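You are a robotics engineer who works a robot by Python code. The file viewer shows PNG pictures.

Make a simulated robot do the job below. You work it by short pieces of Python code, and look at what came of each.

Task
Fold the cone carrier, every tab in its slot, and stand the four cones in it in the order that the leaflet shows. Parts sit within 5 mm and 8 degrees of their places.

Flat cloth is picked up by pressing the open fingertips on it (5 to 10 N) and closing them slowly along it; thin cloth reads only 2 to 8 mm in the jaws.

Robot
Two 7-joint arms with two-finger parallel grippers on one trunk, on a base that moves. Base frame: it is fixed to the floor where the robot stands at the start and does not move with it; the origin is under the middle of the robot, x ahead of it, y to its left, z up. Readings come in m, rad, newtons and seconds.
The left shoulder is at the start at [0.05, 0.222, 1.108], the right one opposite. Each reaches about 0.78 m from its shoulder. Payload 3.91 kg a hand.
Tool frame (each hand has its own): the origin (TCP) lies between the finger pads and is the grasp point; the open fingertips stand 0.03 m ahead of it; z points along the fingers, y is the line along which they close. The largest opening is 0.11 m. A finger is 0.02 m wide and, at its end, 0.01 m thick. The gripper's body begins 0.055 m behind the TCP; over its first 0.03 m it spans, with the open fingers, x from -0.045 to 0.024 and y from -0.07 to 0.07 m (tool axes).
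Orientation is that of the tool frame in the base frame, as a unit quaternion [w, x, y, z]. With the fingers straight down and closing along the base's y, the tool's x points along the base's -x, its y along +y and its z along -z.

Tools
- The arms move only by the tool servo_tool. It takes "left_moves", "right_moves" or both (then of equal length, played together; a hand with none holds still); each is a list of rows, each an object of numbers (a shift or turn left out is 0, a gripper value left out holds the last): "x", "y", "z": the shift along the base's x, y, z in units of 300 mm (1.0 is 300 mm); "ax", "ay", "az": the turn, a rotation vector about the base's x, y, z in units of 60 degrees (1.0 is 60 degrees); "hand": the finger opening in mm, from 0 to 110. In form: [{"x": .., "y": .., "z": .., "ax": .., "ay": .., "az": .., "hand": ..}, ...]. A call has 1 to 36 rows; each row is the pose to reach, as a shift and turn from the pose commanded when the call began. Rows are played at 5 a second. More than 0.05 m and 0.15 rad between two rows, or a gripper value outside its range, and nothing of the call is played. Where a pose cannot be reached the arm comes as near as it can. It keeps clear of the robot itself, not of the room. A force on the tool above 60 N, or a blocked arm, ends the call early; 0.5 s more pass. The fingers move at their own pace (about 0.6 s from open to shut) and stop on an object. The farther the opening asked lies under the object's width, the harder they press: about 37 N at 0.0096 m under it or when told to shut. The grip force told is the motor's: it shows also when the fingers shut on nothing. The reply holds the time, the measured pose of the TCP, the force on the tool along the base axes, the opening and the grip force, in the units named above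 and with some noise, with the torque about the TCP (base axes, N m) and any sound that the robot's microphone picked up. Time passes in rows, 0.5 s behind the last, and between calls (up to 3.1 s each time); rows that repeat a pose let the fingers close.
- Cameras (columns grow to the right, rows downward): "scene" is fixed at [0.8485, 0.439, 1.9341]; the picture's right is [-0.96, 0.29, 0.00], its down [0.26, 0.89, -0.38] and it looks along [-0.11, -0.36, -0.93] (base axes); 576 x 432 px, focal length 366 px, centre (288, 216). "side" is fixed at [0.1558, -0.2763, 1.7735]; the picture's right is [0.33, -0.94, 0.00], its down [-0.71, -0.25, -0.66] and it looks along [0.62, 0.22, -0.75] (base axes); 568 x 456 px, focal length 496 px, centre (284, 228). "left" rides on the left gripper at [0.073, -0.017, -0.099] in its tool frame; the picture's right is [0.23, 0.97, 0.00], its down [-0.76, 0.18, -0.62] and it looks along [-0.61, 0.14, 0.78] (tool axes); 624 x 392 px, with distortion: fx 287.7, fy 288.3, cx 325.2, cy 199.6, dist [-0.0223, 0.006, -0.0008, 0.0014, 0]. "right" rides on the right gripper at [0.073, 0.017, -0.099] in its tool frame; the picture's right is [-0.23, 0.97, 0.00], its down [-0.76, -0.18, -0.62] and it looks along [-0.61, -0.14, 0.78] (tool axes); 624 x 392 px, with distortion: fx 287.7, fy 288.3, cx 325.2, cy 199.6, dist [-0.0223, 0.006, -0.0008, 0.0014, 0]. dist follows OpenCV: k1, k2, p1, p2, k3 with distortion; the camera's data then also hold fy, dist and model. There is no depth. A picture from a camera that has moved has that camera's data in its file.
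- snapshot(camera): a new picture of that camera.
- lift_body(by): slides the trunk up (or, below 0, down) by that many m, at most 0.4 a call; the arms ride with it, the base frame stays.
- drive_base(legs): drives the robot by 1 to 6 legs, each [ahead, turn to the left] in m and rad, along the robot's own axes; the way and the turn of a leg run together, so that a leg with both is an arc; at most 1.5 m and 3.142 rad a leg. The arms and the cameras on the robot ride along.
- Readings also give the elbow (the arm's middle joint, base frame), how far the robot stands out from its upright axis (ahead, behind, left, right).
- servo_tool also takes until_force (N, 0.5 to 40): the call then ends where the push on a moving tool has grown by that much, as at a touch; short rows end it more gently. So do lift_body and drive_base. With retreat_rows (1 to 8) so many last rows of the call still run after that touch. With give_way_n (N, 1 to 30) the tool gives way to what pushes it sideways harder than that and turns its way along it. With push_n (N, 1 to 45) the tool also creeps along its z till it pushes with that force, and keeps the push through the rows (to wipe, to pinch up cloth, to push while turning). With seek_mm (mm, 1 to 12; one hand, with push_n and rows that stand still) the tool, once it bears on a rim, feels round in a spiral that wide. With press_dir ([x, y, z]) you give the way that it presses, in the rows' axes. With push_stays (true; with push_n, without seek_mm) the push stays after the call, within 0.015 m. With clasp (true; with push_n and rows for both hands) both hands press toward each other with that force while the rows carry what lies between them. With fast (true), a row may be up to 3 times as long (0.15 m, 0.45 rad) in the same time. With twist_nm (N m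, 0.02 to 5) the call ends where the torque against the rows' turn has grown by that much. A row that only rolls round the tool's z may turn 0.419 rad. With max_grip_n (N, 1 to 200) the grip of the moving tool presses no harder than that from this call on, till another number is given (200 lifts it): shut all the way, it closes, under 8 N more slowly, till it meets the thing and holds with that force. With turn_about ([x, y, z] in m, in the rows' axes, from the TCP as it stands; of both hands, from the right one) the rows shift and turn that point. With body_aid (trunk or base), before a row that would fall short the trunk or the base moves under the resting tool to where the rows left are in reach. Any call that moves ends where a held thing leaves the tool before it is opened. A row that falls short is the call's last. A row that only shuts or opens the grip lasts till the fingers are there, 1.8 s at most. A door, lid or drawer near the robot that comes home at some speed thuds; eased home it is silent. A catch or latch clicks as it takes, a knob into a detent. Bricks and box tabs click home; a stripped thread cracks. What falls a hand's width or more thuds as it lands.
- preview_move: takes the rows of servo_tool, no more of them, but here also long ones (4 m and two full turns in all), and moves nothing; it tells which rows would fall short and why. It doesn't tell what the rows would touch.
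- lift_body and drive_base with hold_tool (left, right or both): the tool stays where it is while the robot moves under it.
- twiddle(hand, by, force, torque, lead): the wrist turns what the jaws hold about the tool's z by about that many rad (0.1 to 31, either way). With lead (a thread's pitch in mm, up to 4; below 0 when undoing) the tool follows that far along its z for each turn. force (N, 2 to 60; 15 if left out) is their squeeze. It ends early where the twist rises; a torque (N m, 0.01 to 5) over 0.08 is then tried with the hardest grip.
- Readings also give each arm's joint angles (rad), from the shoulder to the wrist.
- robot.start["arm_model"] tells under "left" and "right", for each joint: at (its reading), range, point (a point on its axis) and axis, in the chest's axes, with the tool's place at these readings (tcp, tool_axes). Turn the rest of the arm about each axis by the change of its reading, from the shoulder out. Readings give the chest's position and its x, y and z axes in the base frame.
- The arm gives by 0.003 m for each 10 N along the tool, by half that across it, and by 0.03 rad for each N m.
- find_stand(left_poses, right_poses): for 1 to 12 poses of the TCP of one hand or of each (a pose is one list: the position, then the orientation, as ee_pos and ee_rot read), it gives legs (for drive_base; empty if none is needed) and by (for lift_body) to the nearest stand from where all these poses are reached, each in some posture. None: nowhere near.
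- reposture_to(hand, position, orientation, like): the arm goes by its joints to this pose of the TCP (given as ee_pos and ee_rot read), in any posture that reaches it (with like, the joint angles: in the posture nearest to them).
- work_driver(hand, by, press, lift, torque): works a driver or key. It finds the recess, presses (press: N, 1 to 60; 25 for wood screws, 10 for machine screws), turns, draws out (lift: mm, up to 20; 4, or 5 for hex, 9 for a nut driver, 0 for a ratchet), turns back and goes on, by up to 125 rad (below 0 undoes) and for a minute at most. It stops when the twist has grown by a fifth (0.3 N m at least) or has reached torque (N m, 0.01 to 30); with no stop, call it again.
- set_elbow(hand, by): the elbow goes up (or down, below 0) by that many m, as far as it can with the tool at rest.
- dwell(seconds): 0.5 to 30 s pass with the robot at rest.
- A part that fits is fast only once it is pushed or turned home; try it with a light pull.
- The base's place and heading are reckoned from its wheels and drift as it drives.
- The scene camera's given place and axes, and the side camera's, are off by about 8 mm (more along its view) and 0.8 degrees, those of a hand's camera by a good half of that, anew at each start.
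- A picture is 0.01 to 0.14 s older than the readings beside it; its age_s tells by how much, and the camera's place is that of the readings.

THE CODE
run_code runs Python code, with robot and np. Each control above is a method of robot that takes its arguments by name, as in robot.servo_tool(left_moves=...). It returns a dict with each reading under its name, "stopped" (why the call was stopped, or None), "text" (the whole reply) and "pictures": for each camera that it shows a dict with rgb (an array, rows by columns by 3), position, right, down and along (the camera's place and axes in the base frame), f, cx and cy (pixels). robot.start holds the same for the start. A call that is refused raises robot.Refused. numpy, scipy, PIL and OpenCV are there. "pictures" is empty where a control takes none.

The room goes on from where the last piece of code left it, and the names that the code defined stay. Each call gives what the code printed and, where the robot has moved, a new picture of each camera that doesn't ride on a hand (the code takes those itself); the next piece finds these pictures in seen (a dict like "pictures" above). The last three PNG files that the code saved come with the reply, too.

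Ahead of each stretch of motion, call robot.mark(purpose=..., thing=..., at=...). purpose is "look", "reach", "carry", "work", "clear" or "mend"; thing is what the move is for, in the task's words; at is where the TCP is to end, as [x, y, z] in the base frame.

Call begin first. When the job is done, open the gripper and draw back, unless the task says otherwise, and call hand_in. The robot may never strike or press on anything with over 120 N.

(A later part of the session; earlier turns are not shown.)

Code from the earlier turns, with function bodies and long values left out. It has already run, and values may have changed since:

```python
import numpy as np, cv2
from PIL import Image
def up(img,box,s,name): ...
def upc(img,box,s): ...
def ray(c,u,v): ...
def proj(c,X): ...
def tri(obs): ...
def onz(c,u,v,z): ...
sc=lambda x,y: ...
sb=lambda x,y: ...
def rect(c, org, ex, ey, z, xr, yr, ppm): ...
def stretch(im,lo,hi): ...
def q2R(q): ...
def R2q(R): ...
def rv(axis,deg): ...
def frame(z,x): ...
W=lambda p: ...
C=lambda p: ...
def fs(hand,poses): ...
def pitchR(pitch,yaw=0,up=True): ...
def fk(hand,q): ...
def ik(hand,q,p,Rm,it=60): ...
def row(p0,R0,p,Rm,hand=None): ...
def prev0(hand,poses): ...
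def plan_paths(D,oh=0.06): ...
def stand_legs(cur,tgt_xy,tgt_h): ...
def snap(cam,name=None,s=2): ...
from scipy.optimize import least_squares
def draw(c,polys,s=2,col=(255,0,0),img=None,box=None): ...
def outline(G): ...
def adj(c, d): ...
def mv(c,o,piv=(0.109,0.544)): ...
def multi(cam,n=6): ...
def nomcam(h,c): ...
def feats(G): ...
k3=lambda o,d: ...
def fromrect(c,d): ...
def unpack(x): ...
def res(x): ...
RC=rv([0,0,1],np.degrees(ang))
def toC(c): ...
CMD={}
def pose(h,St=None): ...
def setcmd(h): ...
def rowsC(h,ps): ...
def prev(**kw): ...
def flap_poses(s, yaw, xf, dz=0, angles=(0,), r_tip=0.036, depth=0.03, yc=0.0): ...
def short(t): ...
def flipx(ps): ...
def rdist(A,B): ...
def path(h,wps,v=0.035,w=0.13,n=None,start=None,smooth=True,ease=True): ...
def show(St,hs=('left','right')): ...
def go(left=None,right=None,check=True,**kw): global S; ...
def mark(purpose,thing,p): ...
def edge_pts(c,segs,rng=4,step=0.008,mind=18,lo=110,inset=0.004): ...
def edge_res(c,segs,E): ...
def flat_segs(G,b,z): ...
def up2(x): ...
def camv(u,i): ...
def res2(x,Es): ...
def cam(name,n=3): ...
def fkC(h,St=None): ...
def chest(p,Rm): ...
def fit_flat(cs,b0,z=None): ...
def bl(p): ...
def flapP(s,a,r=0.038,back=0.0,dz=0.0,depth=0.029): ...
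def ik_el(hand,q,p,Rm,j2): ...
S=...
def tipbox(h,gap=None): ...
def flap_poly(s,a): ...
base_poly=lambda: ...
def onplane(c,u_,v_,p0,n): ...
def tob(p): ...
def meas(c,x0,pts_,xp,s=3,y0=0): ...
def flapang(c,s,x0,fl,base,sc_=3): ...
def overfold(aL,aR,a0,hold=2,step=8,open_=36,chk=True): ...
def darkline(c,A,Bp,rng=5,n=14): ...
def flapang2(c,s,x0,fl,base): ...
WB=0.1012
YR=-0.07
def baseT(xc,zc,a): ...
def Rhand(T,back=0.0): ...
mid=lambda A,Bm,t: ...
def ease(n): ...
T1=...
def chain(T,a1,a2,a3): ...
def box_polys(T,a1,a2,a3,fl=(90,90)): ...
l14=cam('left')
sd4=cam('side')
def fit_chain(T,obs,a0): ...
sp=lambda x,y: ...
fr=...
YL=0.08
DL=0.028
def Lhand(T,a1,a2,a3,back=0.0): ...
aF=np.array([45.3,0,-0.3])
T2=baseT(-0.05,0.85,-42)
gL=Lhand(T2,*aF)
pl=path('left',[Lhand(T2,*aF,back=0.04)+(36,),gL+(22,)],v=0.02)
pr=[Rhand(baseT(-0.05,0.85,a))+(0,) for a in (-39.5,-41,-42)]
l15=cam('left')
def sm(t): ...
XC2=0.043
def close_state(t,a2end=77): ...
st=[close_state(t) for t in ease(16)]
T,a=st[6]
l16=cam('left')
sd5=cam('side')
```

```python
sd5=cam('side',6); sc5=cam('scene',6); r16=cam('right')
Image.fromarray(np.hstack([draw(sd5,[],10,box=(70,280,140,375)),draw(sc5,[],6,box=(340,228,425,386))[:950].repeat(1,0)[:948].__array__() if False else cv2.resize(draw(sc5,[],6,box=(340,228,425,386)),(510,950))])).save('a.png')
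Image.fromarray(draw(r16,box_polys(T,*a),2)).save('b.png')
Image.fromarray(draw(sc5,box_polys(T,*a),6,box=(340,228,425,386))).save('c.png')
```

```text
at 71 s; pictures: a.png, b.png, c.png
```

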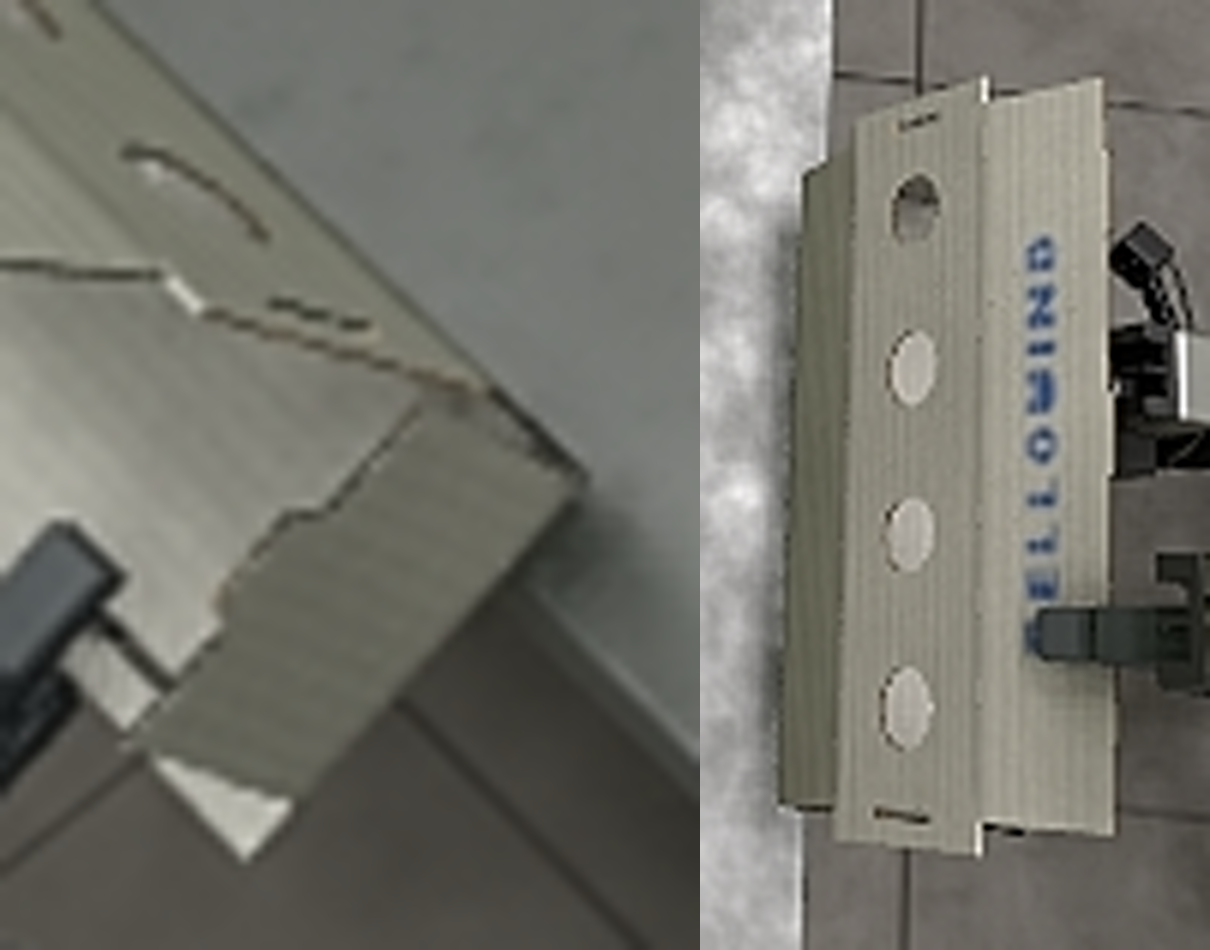

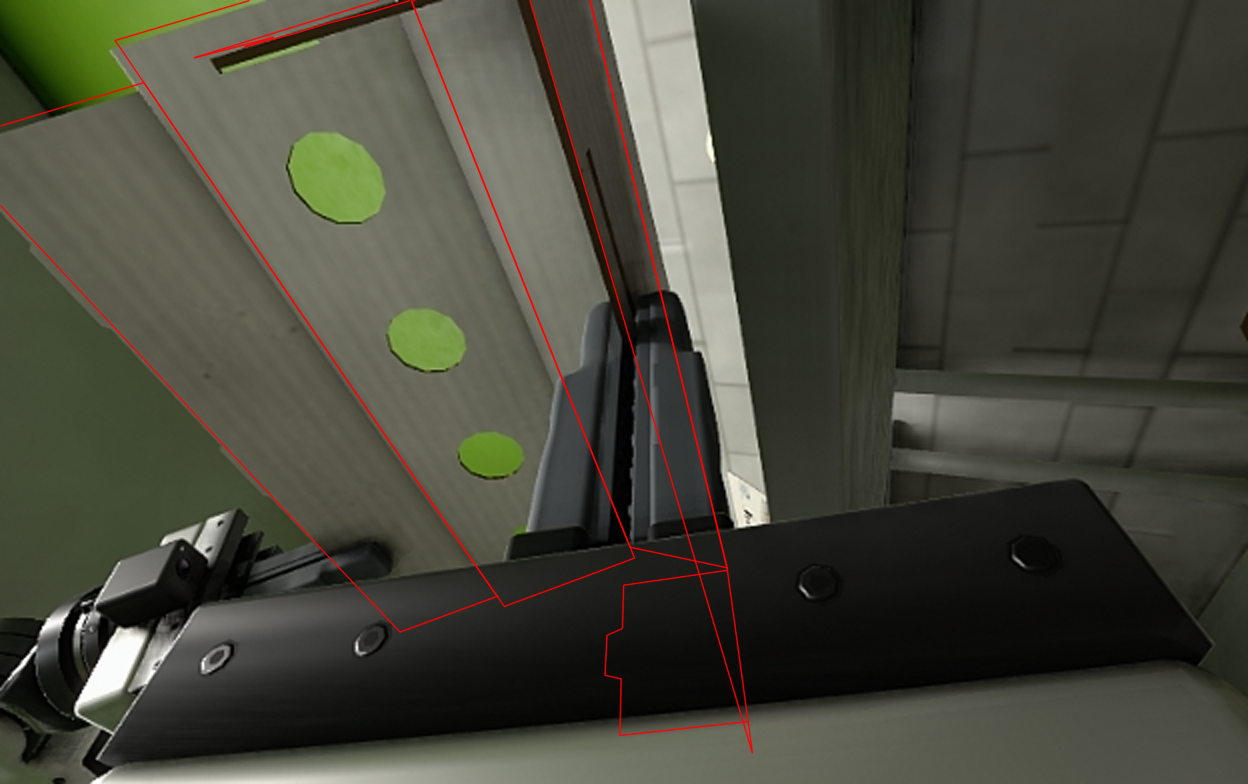

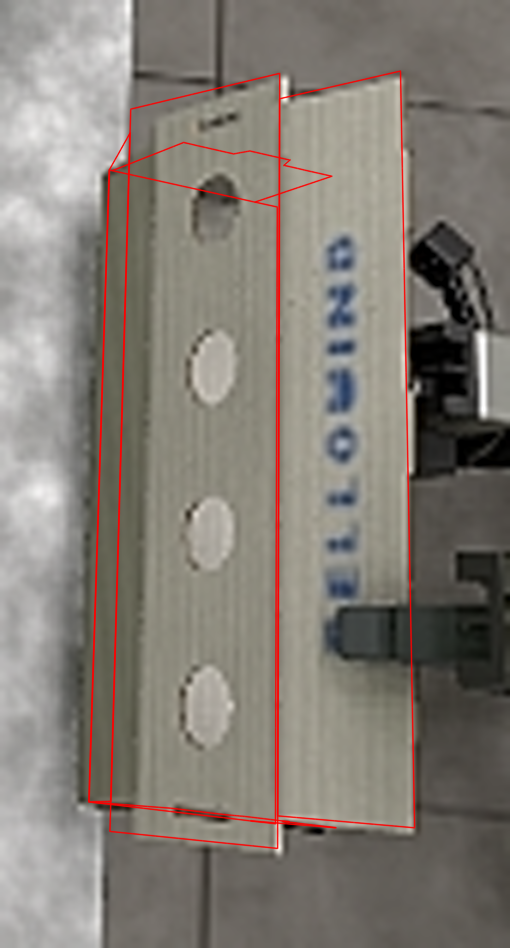

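```python
def Tadj(T,d): o,Rb=T; return o+np.array([d[0],d[1],d[2]]),rv([0,0,1],d[4])@Rb@rv([0,1,0],d[3])@rv([1,0,0],d[5])
def feat(T,a,i,yy):
    if i<0: return T[0]+T[1]@np.array([-WB,yy,0])
    return chain(T,*a)[0][i]+yy*T[1][:,1]
def fit_all(T,obs,a0):
    def f(x):
        Tn=Tadj(T,x[3:]); r_=[]
        for c,i,yy,uv in obs: r_+=list(proj(c,feat(Tn,x[:3],i,yy))[0]-uv)
        return np.r_[r_,x[3:6]/0.006,x[6:]/3]
    s=least_squares(f,np.r_[a0,np.zeros(6)],x_scale=[1,1,1,.001,.001,.001,1,1,1]); return s.x,s.fun
s10=lambda x,y:np.array([70+x/10,280+y/10]); s6=lambda x,y:np.array([340+x/6,228+y/6])
obs=[(sd5,1,-.1616,s10(487,392)),(sd5,2,-.1616,s10(203,313)),(sd5,0,-.1496,s10(587,477)),(sd5,-1,-.1496,s10(246,860)),(sd5,2,-.1496,s10(163,275)),
(sd5,3,-.1496,np.array([240/4,170+543/4])),(sd5,-1,.1496,np.array([80/4,170+466/4])),
(sc5,1,-.1616,s6(157,120)),(sc5,2,-.1616,s6(287,75)),(sc5,1,.1616,s6(136,838)),(sc5,2,.1616,s6(281,856)),(sc5,3,-.1496,s6(402,77)),(sc5,3,.1496,s6(415,835)),(sc5,0,-.1496,s6(105,175)),(sc5,0,.1496,s6(80,806)),
(r16,2,-.1616,np.array([110,51])/2),(r16,2,-.1496,np.array([137,91])/2),(l16,0,-.1496,np.array([527,441])/2),(l16,-1,-.1496,np.array([373,443])/2)]
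x,fr=fit_all(T,obs,[85,5,15]); print(x,np.abs(fr).max(),fr.round(1))
Tn=Tadj(T,x[3:]); P_,Rs=chain(Tn,*x[:3]); pL,RL=pose('left')
print('front wall edge in L tool',RL.T@(P_[3]+YL*Tn[1][:,1]-pL),'dir',RL.T@Rs[2][:,0])
pR,RR=pose('right'); print('base edge in R tool',RR.T@(feat(Tn,x[:3],-1,YR)-pR),RR.T@Tn[1][:,0])
Image.fromarray(draw(r16,box_polys(Tn,*x[:3]),2)).save('b.png');Image.fromarray(draw(l16,box_polys(Tn,*x[:3]),2)).save('a.png')
```

```text
[80.8208 15.6449  6.9303  0.002   0.0019 -0.0042  0.5266 -0.3613  0.2014] 1.0797158322385485 [ 0.1 -0.1 -0.6  0.2 -0.8 -0.5  0.3 -0.2 -0.4  0.2 -1.1 -0.9  0.5 -0.3
  0.1 -0.1 -0.1  0.3  0.2  0.2  0.1 -0.4  0.4 -0.6  0.2 -0.4  0.   0.1
  0.2 -0.  -0.3 -0.8  0.8  0.1 -0.7 -0.1  0.2  0.3  0.3  0.3 -0.7  0.2
 -0.1  0.1]
front wall edge in L tool [0.0009 0.0016 0.0002] dir [-0.003   0.0398 -0.9992]
base edge in R tool [-0.0019  0.0039  0.0079] [ 0.0052 -0.0023  1.    ]
at 71 s; pictures: b.png, a.png
```

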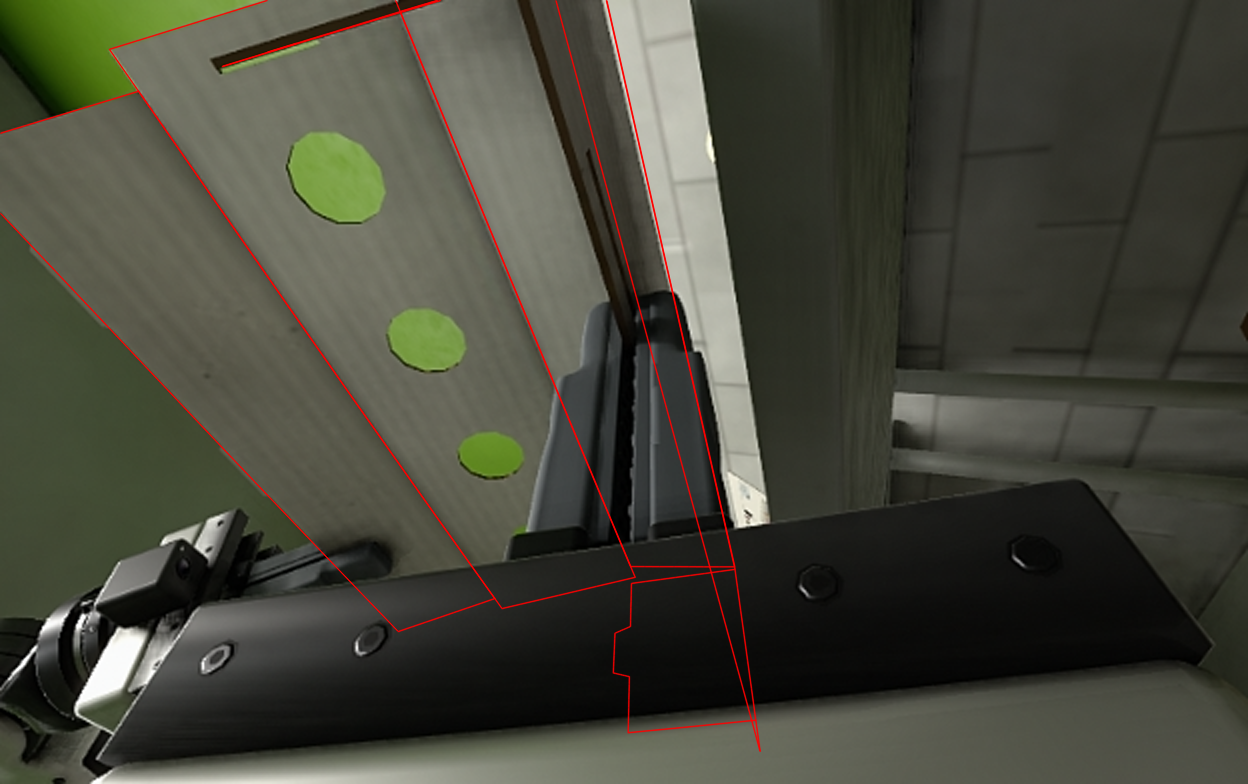

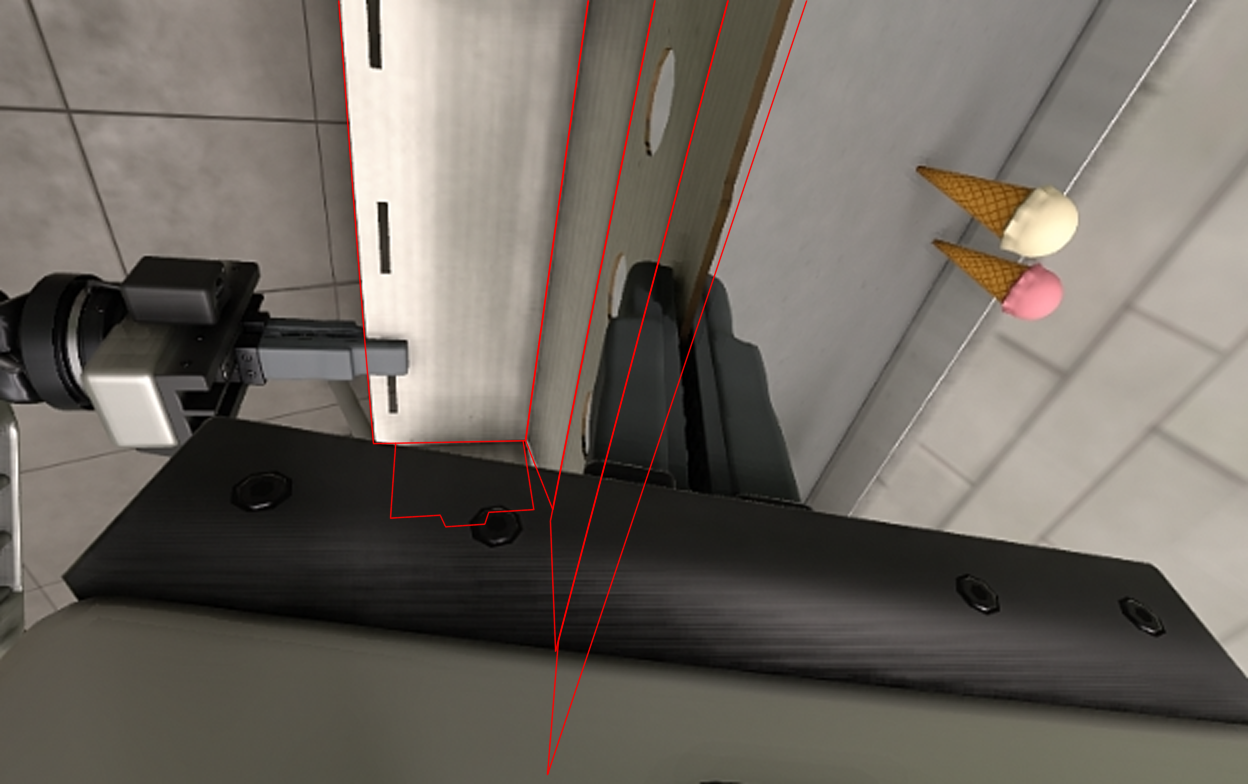

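```python
YL=0.081; DL=0.029
T6,a6=st[6]
rest=[(st[6][0],(67.5,41,0))]+st[7:]
rest=[(T,(a[0],a[1],0)) for T,a in rest]+[rest[-1]]*2
go(left=[Lhand(T,*a)+(0,) for T,a in rest],right=[Rhand(T)+(0,) for T,a in rest])
T,a=st[-1]
l17=cam('left'); r17=cam('right'); sd6=cam('side')
Image.fromarray(draw(l17,box_polys(T,*a),2)).save('a.png'); Image.fromarray(draw(r17,box_polys(T,*a),2)).save('b.png'); Image.fromarray(draw(sd6,box_polys(T,*a),5,box=(0,190,200,380))).save('c.png')
```

```text
t 73.8 stopped None {}
left p [-0.1105  0.0797  0.9012] cmd [-0.1088  0.0794  0.9015] rot err 0.4 F [ 0.1537 -2.9692  1.9   ] M [-0.0115 -0.1023  0.05  ] gap 0.0018 19.1 q [1.758, 0.482, -2.196, 2.307, 0.094, -1.724, 0.565]
right p [-0.0652 -0.0711  0.8011] cmd [-0.0649 -0.0714  0.801 ] rot err 0.4 F [ 0.0386  2.5077 -0.3   ] M [-0.03  0.02 -0.03] gap 0.0013 22.0 q [0.635, 0.4, -1.347, 1.763, -0.88, -1.236, 0.035]
  >> left joints allow a turn about the tool's z of: [4.014, -4.014]
  >> right joints allow a turn about the tool's z of: [3.316, -3.84]
at 74 s; pictures: scene, side, a.png, b.png, c.png
```

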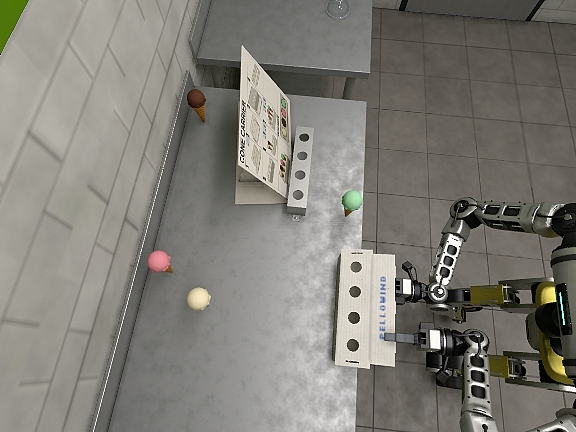

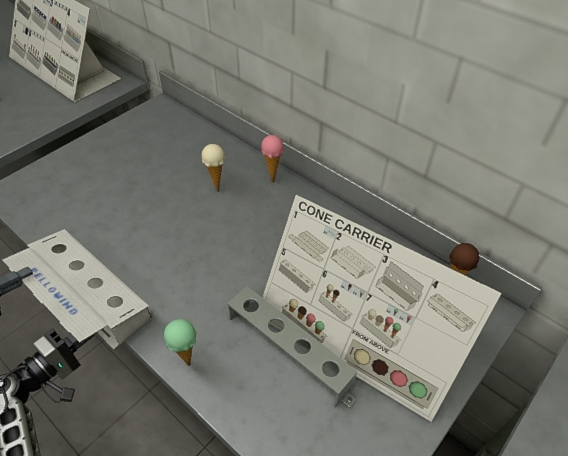

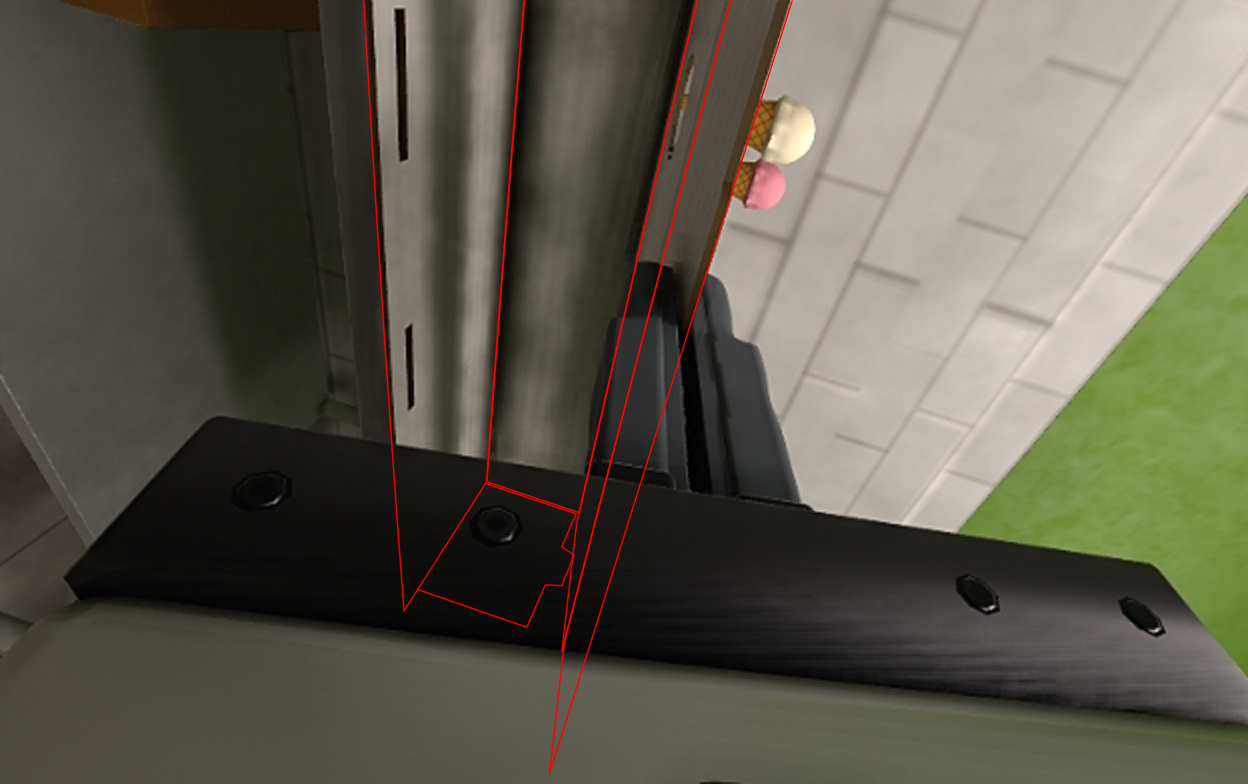

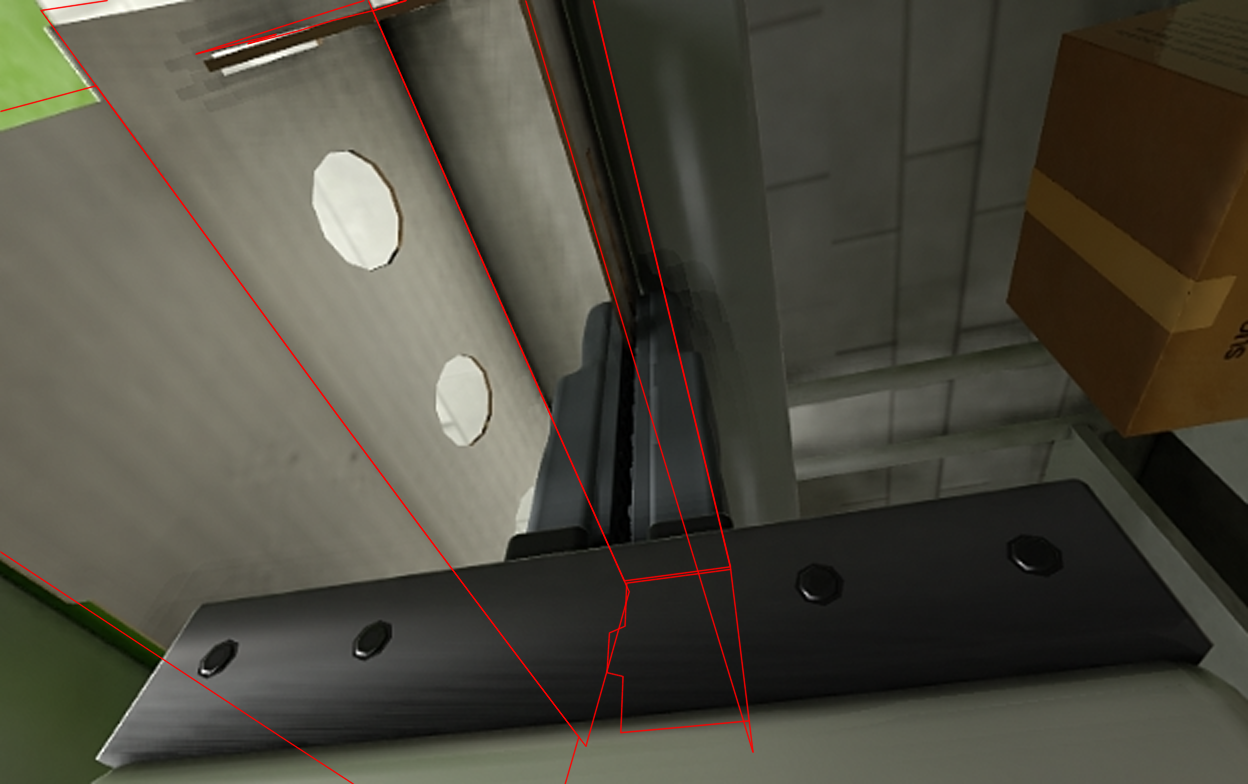

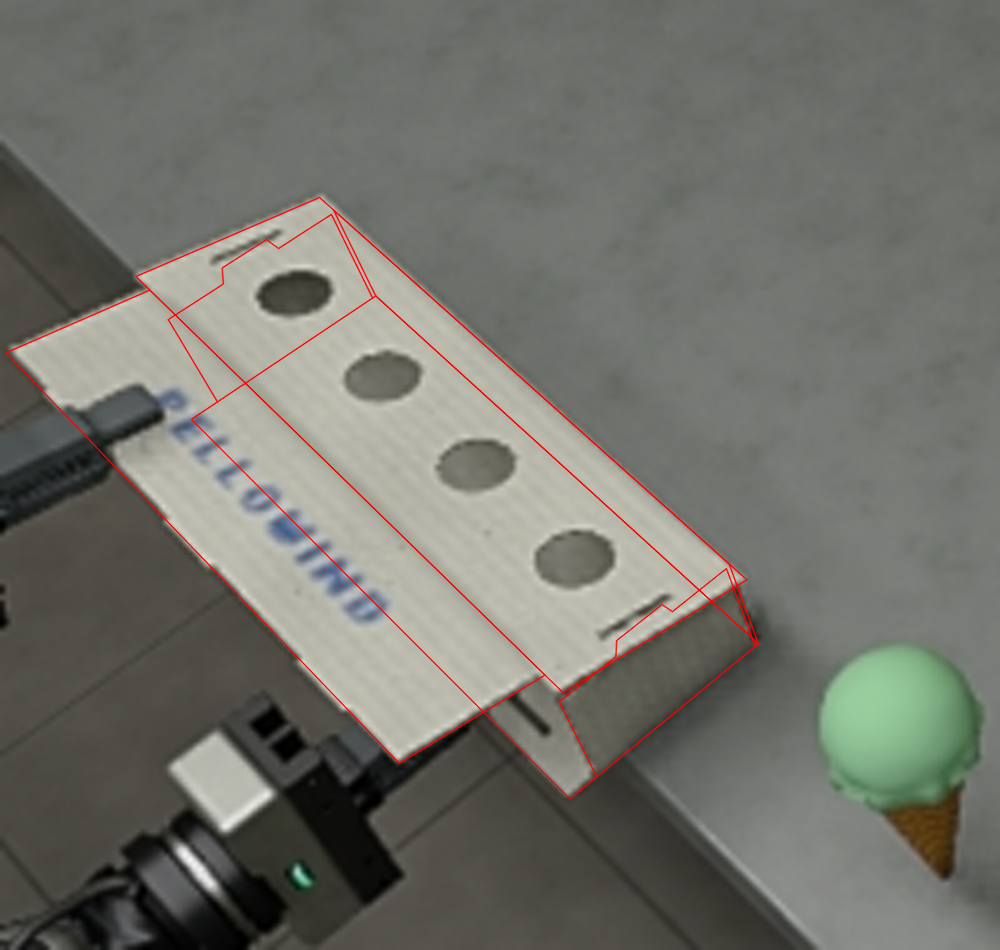

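```python
YL=0.080; TB=T
seq=[(90.8,a2,0) for a2 in (79,81,83,85,87,88.5,89.5,90.3)]
mark('work','carrier top',Lhand(TB,*seq[-1])[0])
go(left=[Lhand(TB,*a)+(0,) for a in seq]+[Lhand(TB,*seq[-1])+(0,)]*2,until_force=5)
print(S['text'][-400:])
l18=cam('left'); r18=cam('right'); sd7=cam('side',5); sc7=cam('scene',5)
Image.fromarray(draw(r18,[],2)).save('b.png'); Image.fromarray(draw(sd7,[],6,box=(0,210,170,370))).save('c.png'); Image.fromarray(draw(sc7,[],7,box=(320,235,420,380))).save('a.png')
```

```text
t 76.3 stopped None {}
left p [-0.1137  0.08    0.8624] cmd [-0.1137  0.0784  0.8635] rot err 0.6 F [ 0.9 -0.6  2.7] M [-0.0346 -0.1769  0.01  ] gap 0.0018 18.6 q [1.464, 0.466, -2.224, 2.171, -0.384, -1.887, 0.513]
  >> left joints allow a turn about the tool's z of: [3.84, -3.665]
403, -1.351, 1.773, -0.871, -1.243, 0.03]
right_elbow: [0.1761, 0.164, 0.8217]
left joints allow a turn about the tool's z of: [3.84, -3.665]
trunk travel left (down, up): [-0.288, 0.194]
robot x, y, heading: [0.109, 0.5439, -0.44]
stands out: [0.537, 0.293, 0.411, 0.381]
chest position: [0.1087, 0.5468, 1.0452]
chest axes: [[0.9072, -0.4207, 0.0003], [0.4207, 0.9072, 0.0], [-0.0003, 0.0001, 1.0]]
at 76 s; pictures: scene, side, b.png, c.png, a.png
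```

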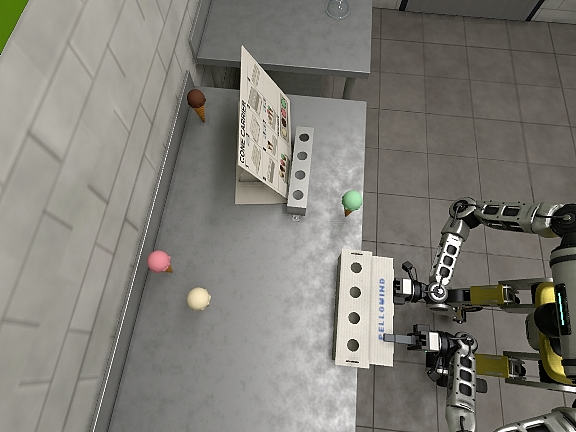

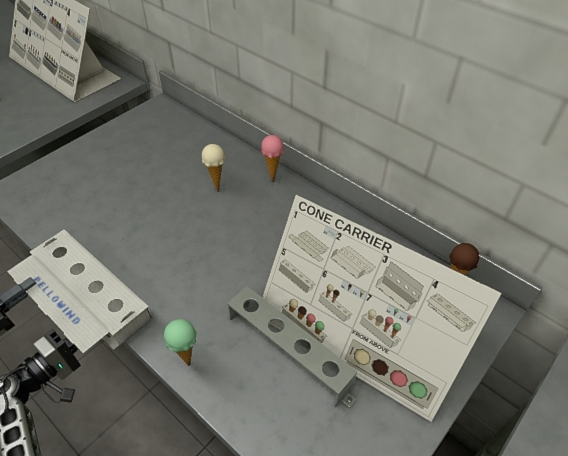

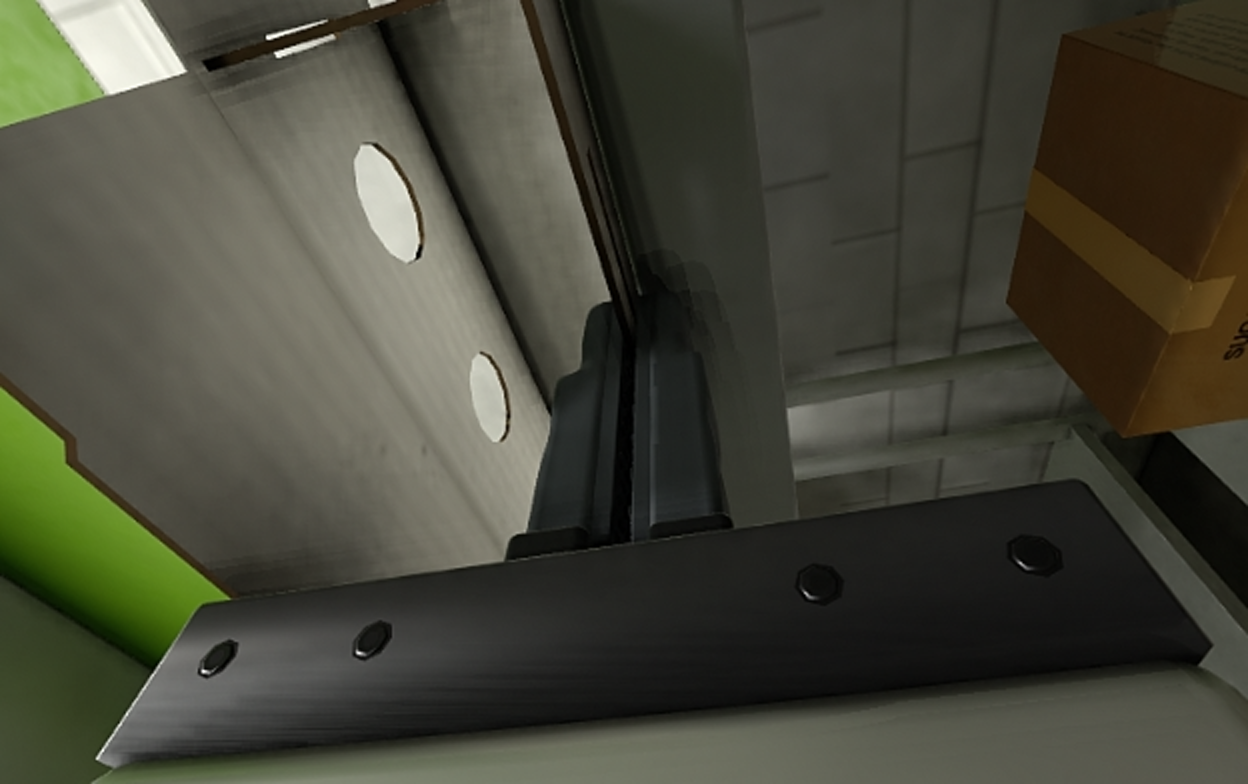

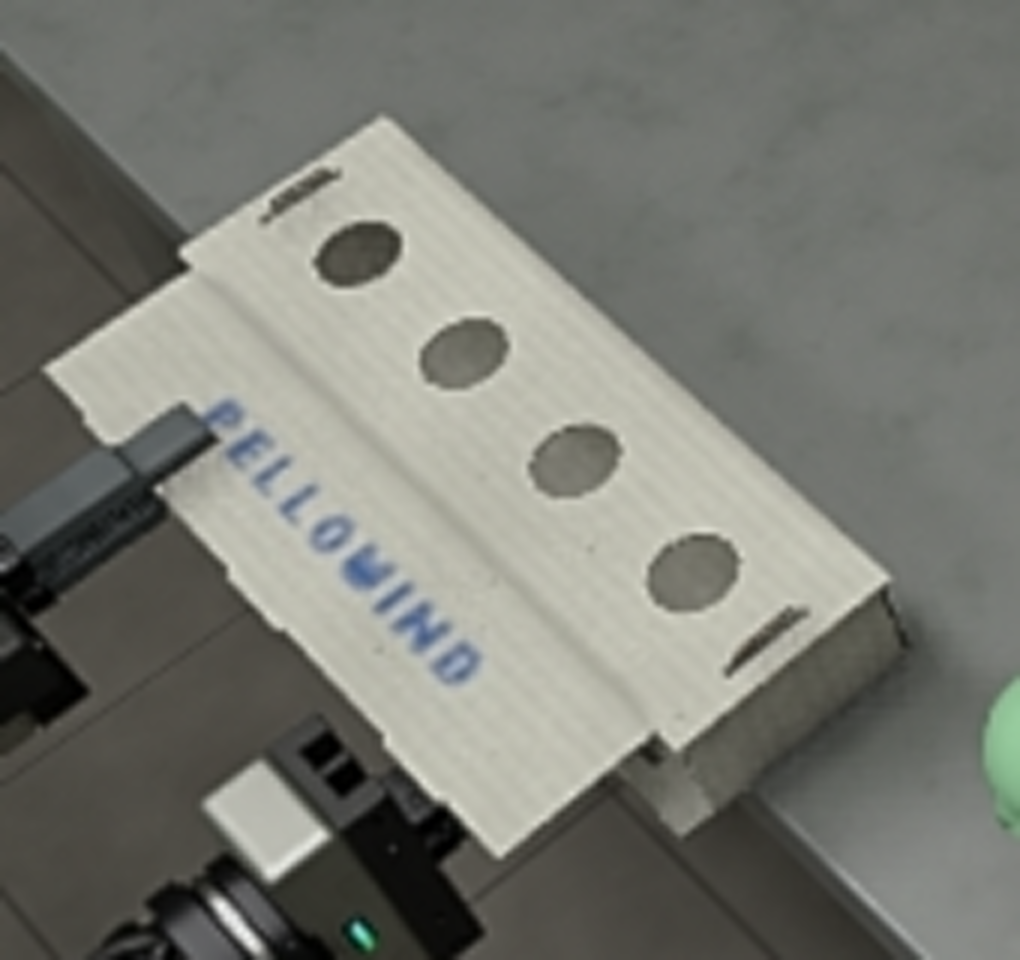

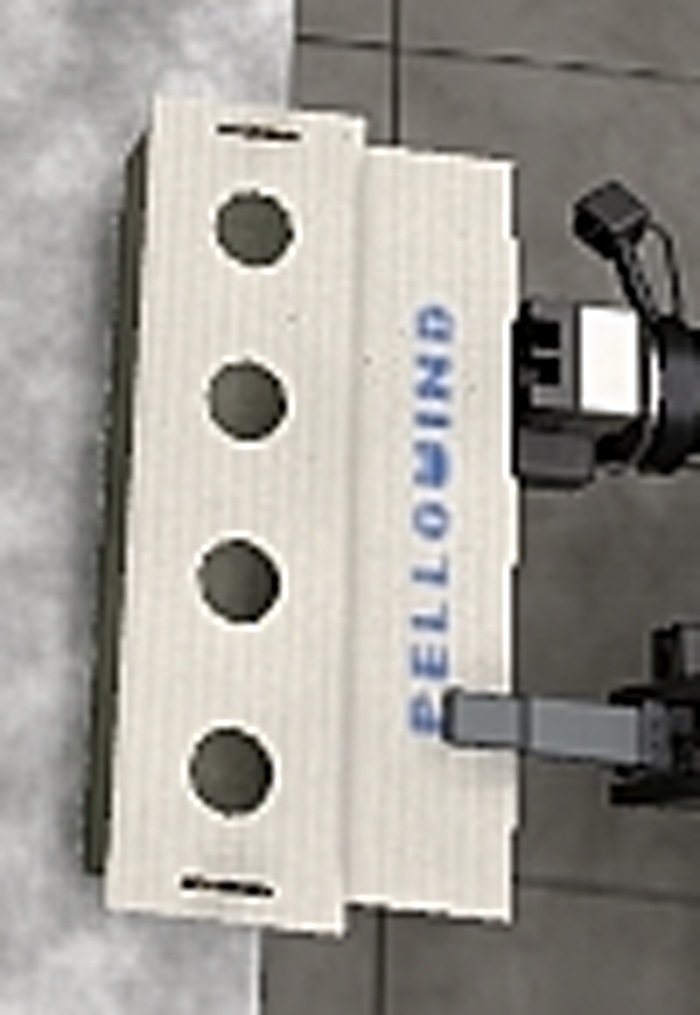

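```python
print([k for k in S.keys()])
print(S['right_contact_force'],S['right_moment'])
r18=cam('right',6); l18=cam('left',6)
def gam(im,g=0.55): return (255*(im/255.)**g).astype(np.uint8)
Image.fromarray(draw(r18,box_polys(TB,90,90,0),6,img=gam(r18['rgb']),box=(60,0,280,130))).save('a.png')
Image.fromarray(draw(l18,box_polys(TB,90,90,0),2,img=gam(l18['rgb']))).save('b.png')
c6=lambda x,y:np.array([x/6,210+y/6]); a7=lambda x,y:np.array([320+x/7,235+y/7])
obs=[(sd7,1,-.1616,c6(890,580)),(sd7,2,-.1616,c6(676,752)),(sd7,1,.1616,c6(384,114)),(sd7,2,.1616,c6(180,253)),(sd7,3,.1496,c6(42,370)),(sd7,3,-.1496,c6(500,858)),(sd7,-1,-.1496,c6(680,836)),(sd7,0,-.1496,c6(910,645)),
(sc7,1,-.1616,a7(155,96)),(sc7,2,-.1616,a7(365,117)),(sc7,1,.1616,a7(105,908)),(sc7,2,.1616,a7(346,936)),(sc7,3,-.1496,a7(514,160)),(sc7,3,.1496,a7(512,922)),(sc7,0,.1496,a7(85,872)),(r18,2,-.1496,np.array([186,72])/2)]
x,fr=fit_all(TB,obs,[90,89,3]); print(x,np.abs(fr).max())
```

```text
['stopped', 'text', 't', 'left_ee_pos', 'left_ee_rot', 'left_contact_force', 'left_mean force', 'left_moment', 'left_finger_gap', 'left_gripper_force', 'left_joint angles', 'left_elbow', 'right_ee_pos', 'right_ee_rot', 'right_contact_force', 'right_mean force', 'right_moment', 'right_finger_gap', 'right_gripper_force', 'right_joint angles', 'right_elbow', "left joints allow a turn about the tool's z of", 'trunk travel left (down, up)', 'robot x, y, heading', 'stands out', 'chest position', 'chest axes', 'pictures']
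[-0.5, 1.8, -0.8] [-0.08, -0.03, 0.01]
[91.8015 89.5003  1.1675  0.0015  0.0006  0.0004 -0.1508 -0.4359 -0.2442] 0.7682762478376048
at 76 s; pictures: a.png, b.png
```

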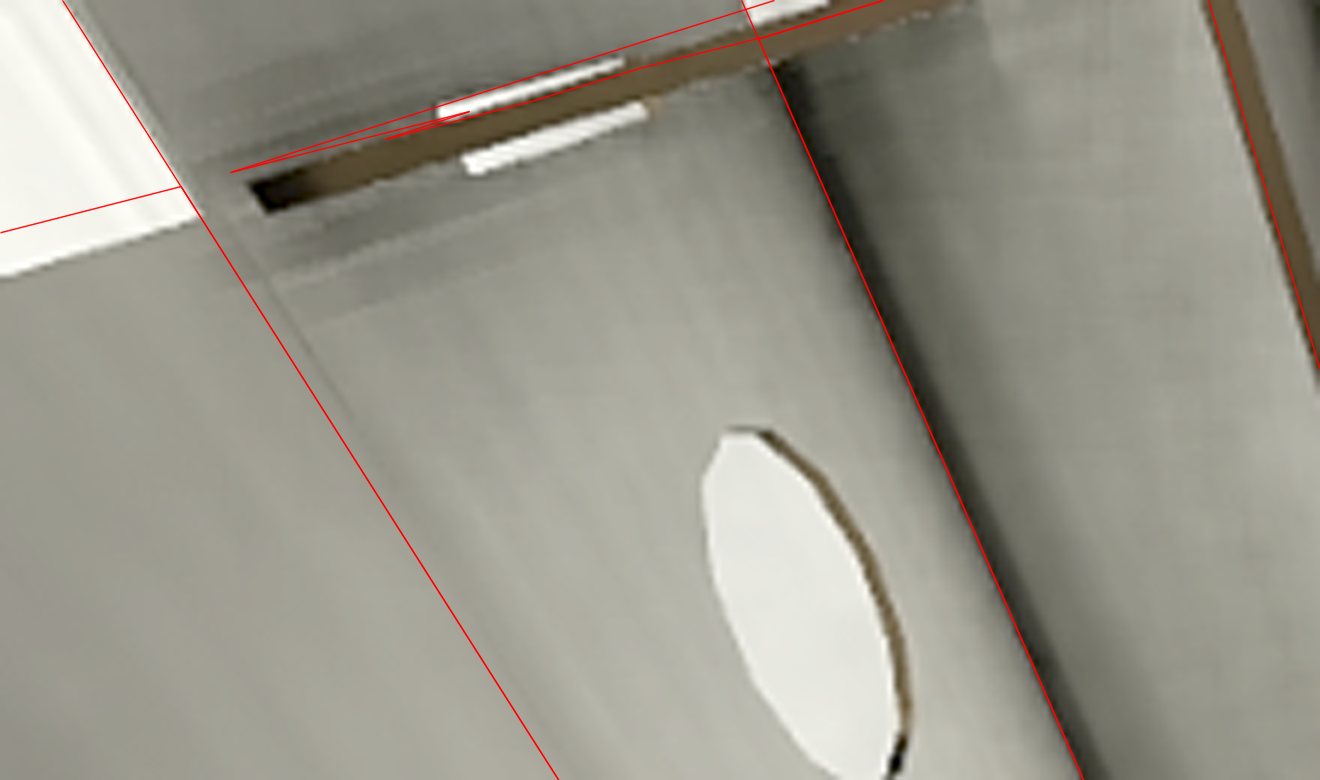

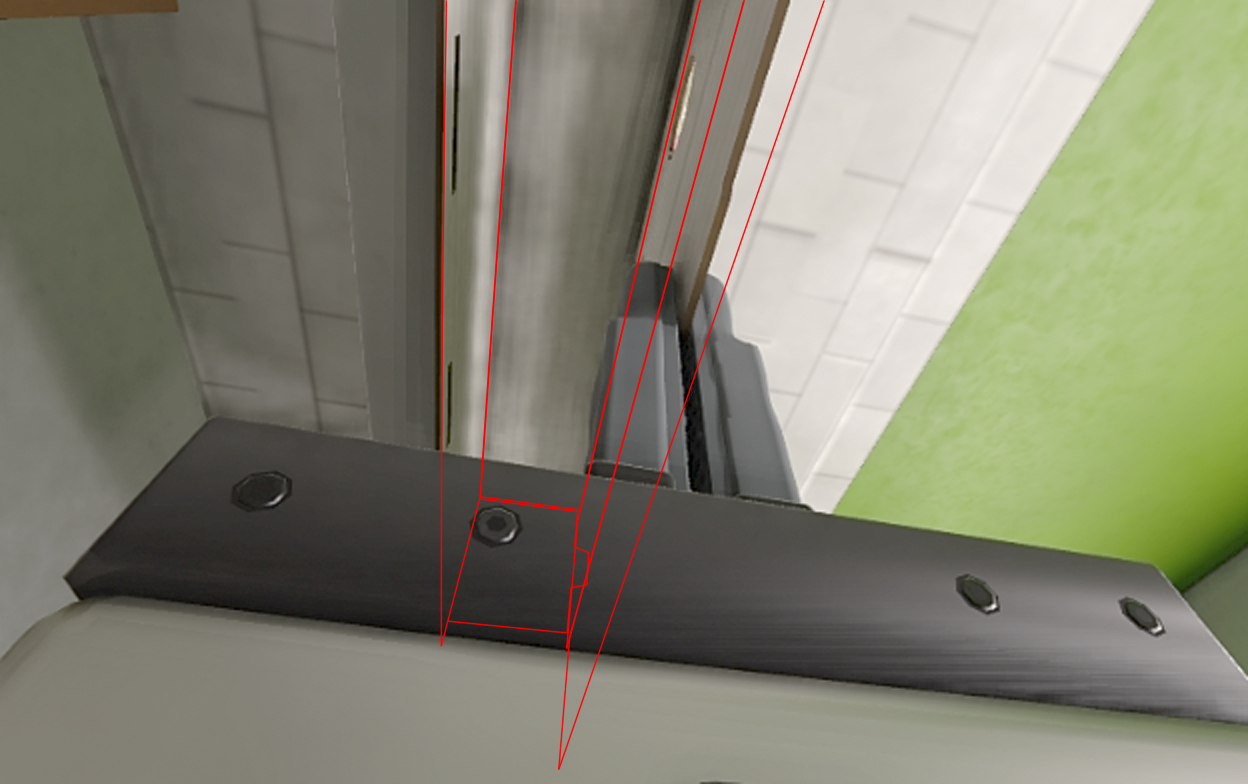

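```python
print(S['left_mean force'],S['right_mean force'])
pc,Rc=CMD['left']
mark('work','carrier top',pc+[0,0,-0.004])
go(left=[(pc+[0.0003*k,0,-0.001*k],Rc,0) for k in (1,2,3,4,4,4,4)],until_force=6)
print(S.get('left_mean force'),S.get('right_mean force'),RC.T@S['right_contact_force'],RC.T@S['right_moment'])
r19=cam('right',6)
Image.fromarray(draw(r19,box_polys(TB,90,90,0),6,img=gam(r19['rgb']),box=(60,0,280,130))).save('a.png')
```

```text
[0.2, -1.9, 1.96] [0.14, 1.74, -0.09]
t 78.0 stopped None {}
left p [-0.1128  0.0797  0.8618] cmd [-0.1125  0.0784  0.8595] rot err 1.3 F [-1.2231 -0.1846  7.2   ] M [-0.0177 -0.4515 -0.02  ] gap 0.0019 19.3 q [1.363, 0.515, -2.133, 2.152, -0.48, -1.845, 0.429]
  >> left joints allow a turn about the tool's z of: [3.84, -3.665]
[-1.86, 0.12, 7.15] [1.07, 0.46, -1.01] [-0.2154  0.7769 -1.1   ] [-0.0815 -0.0123 -0.03  ]
at 78 s; pictures: scene, side, a.png
```

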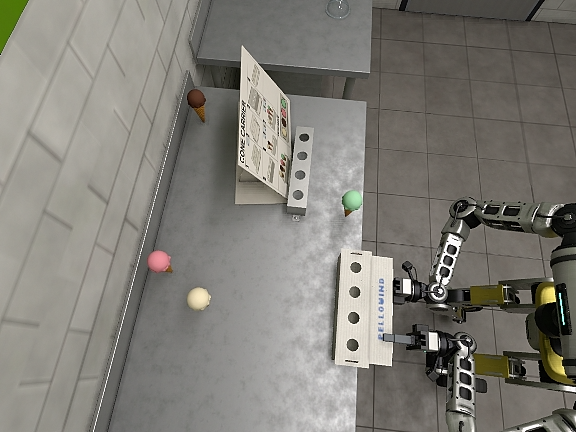

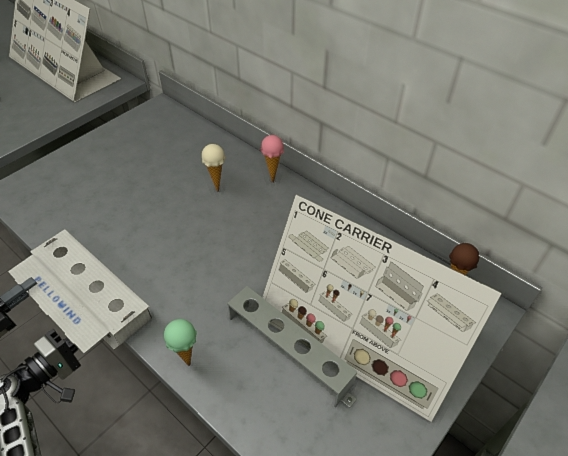

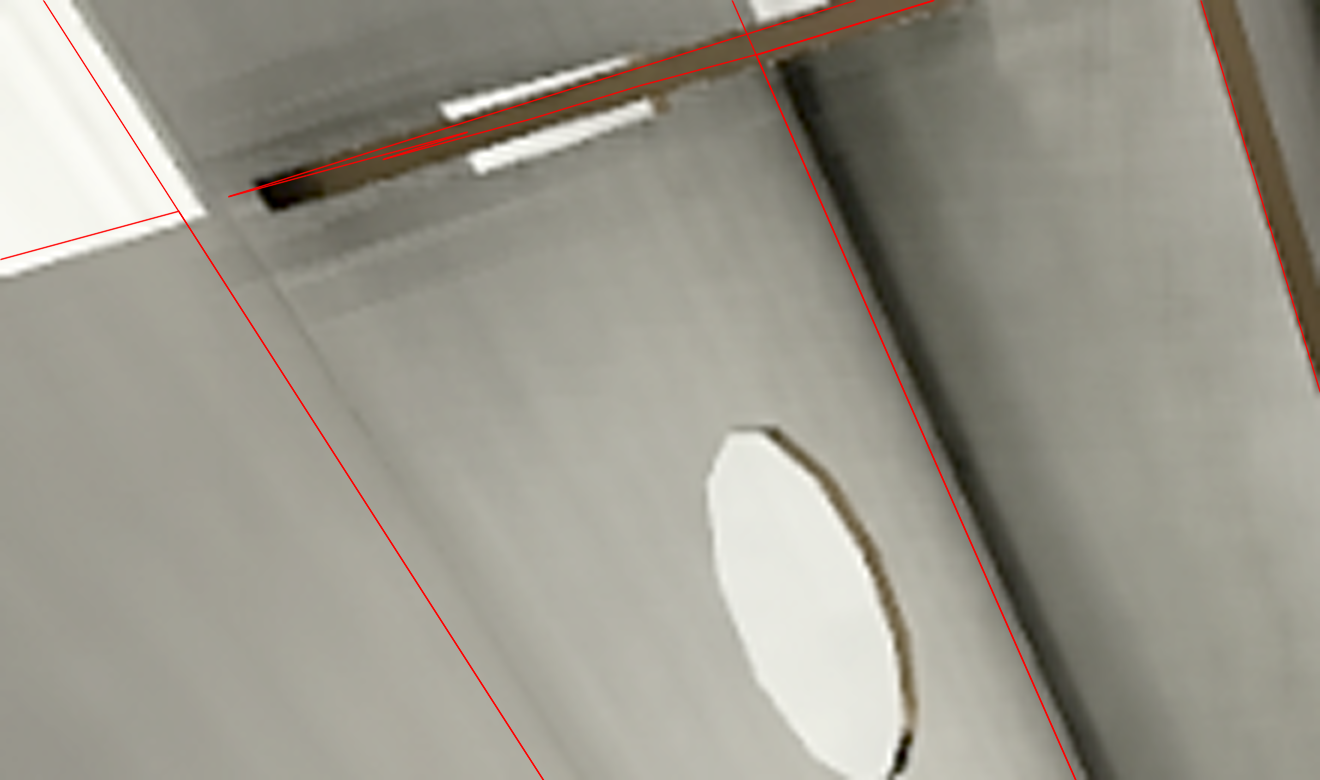

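```python
pz,Rz_=Lhand(TB,90,88,0)
mark('work','carrier top',pz)
go(left=[Lhand(TB,90.4,90.3,0)+(0,),Lhand(TB,90.2,89,0)+(0,)]+[(pz,Rz_,0)]*4,until_force=12)
print(S.get('left_mean force'),S.get('right_mean force'),RC.T@S['right_contact_force'],RC.T@S['right_moment'])
r20=cam('right',6)
Image.fromarray(draw(r20,[],6,img=gam(r20['rgb']),box=(60,0,280,130))).save('a.png')
```

```text
t 79.3 stopped None {}
left p [-0.112   0.0781  0.8714] cmd [-0.1127  0.0784  0.8719] rot err 0.7 F [ 0.2307 -0.5539  0.7   ] M [ 0.0485 -0.0123 -0.02  ] gap 0.0018 19.3 q [1.342, 0.562, -2.039, 2.204, -0.422, -1.799, 0.349]
  >> left joints allow a turn about the tool's z of: [4.014, -3.665]
[-0.24, -0.6, 0.55] [-0.43, 0.21, 0.19] [0.0231 0.9846 1.1   ] [-0.0462 -0.0192  0.    ]
at 79 s; pictures: scene, side, a.png
```

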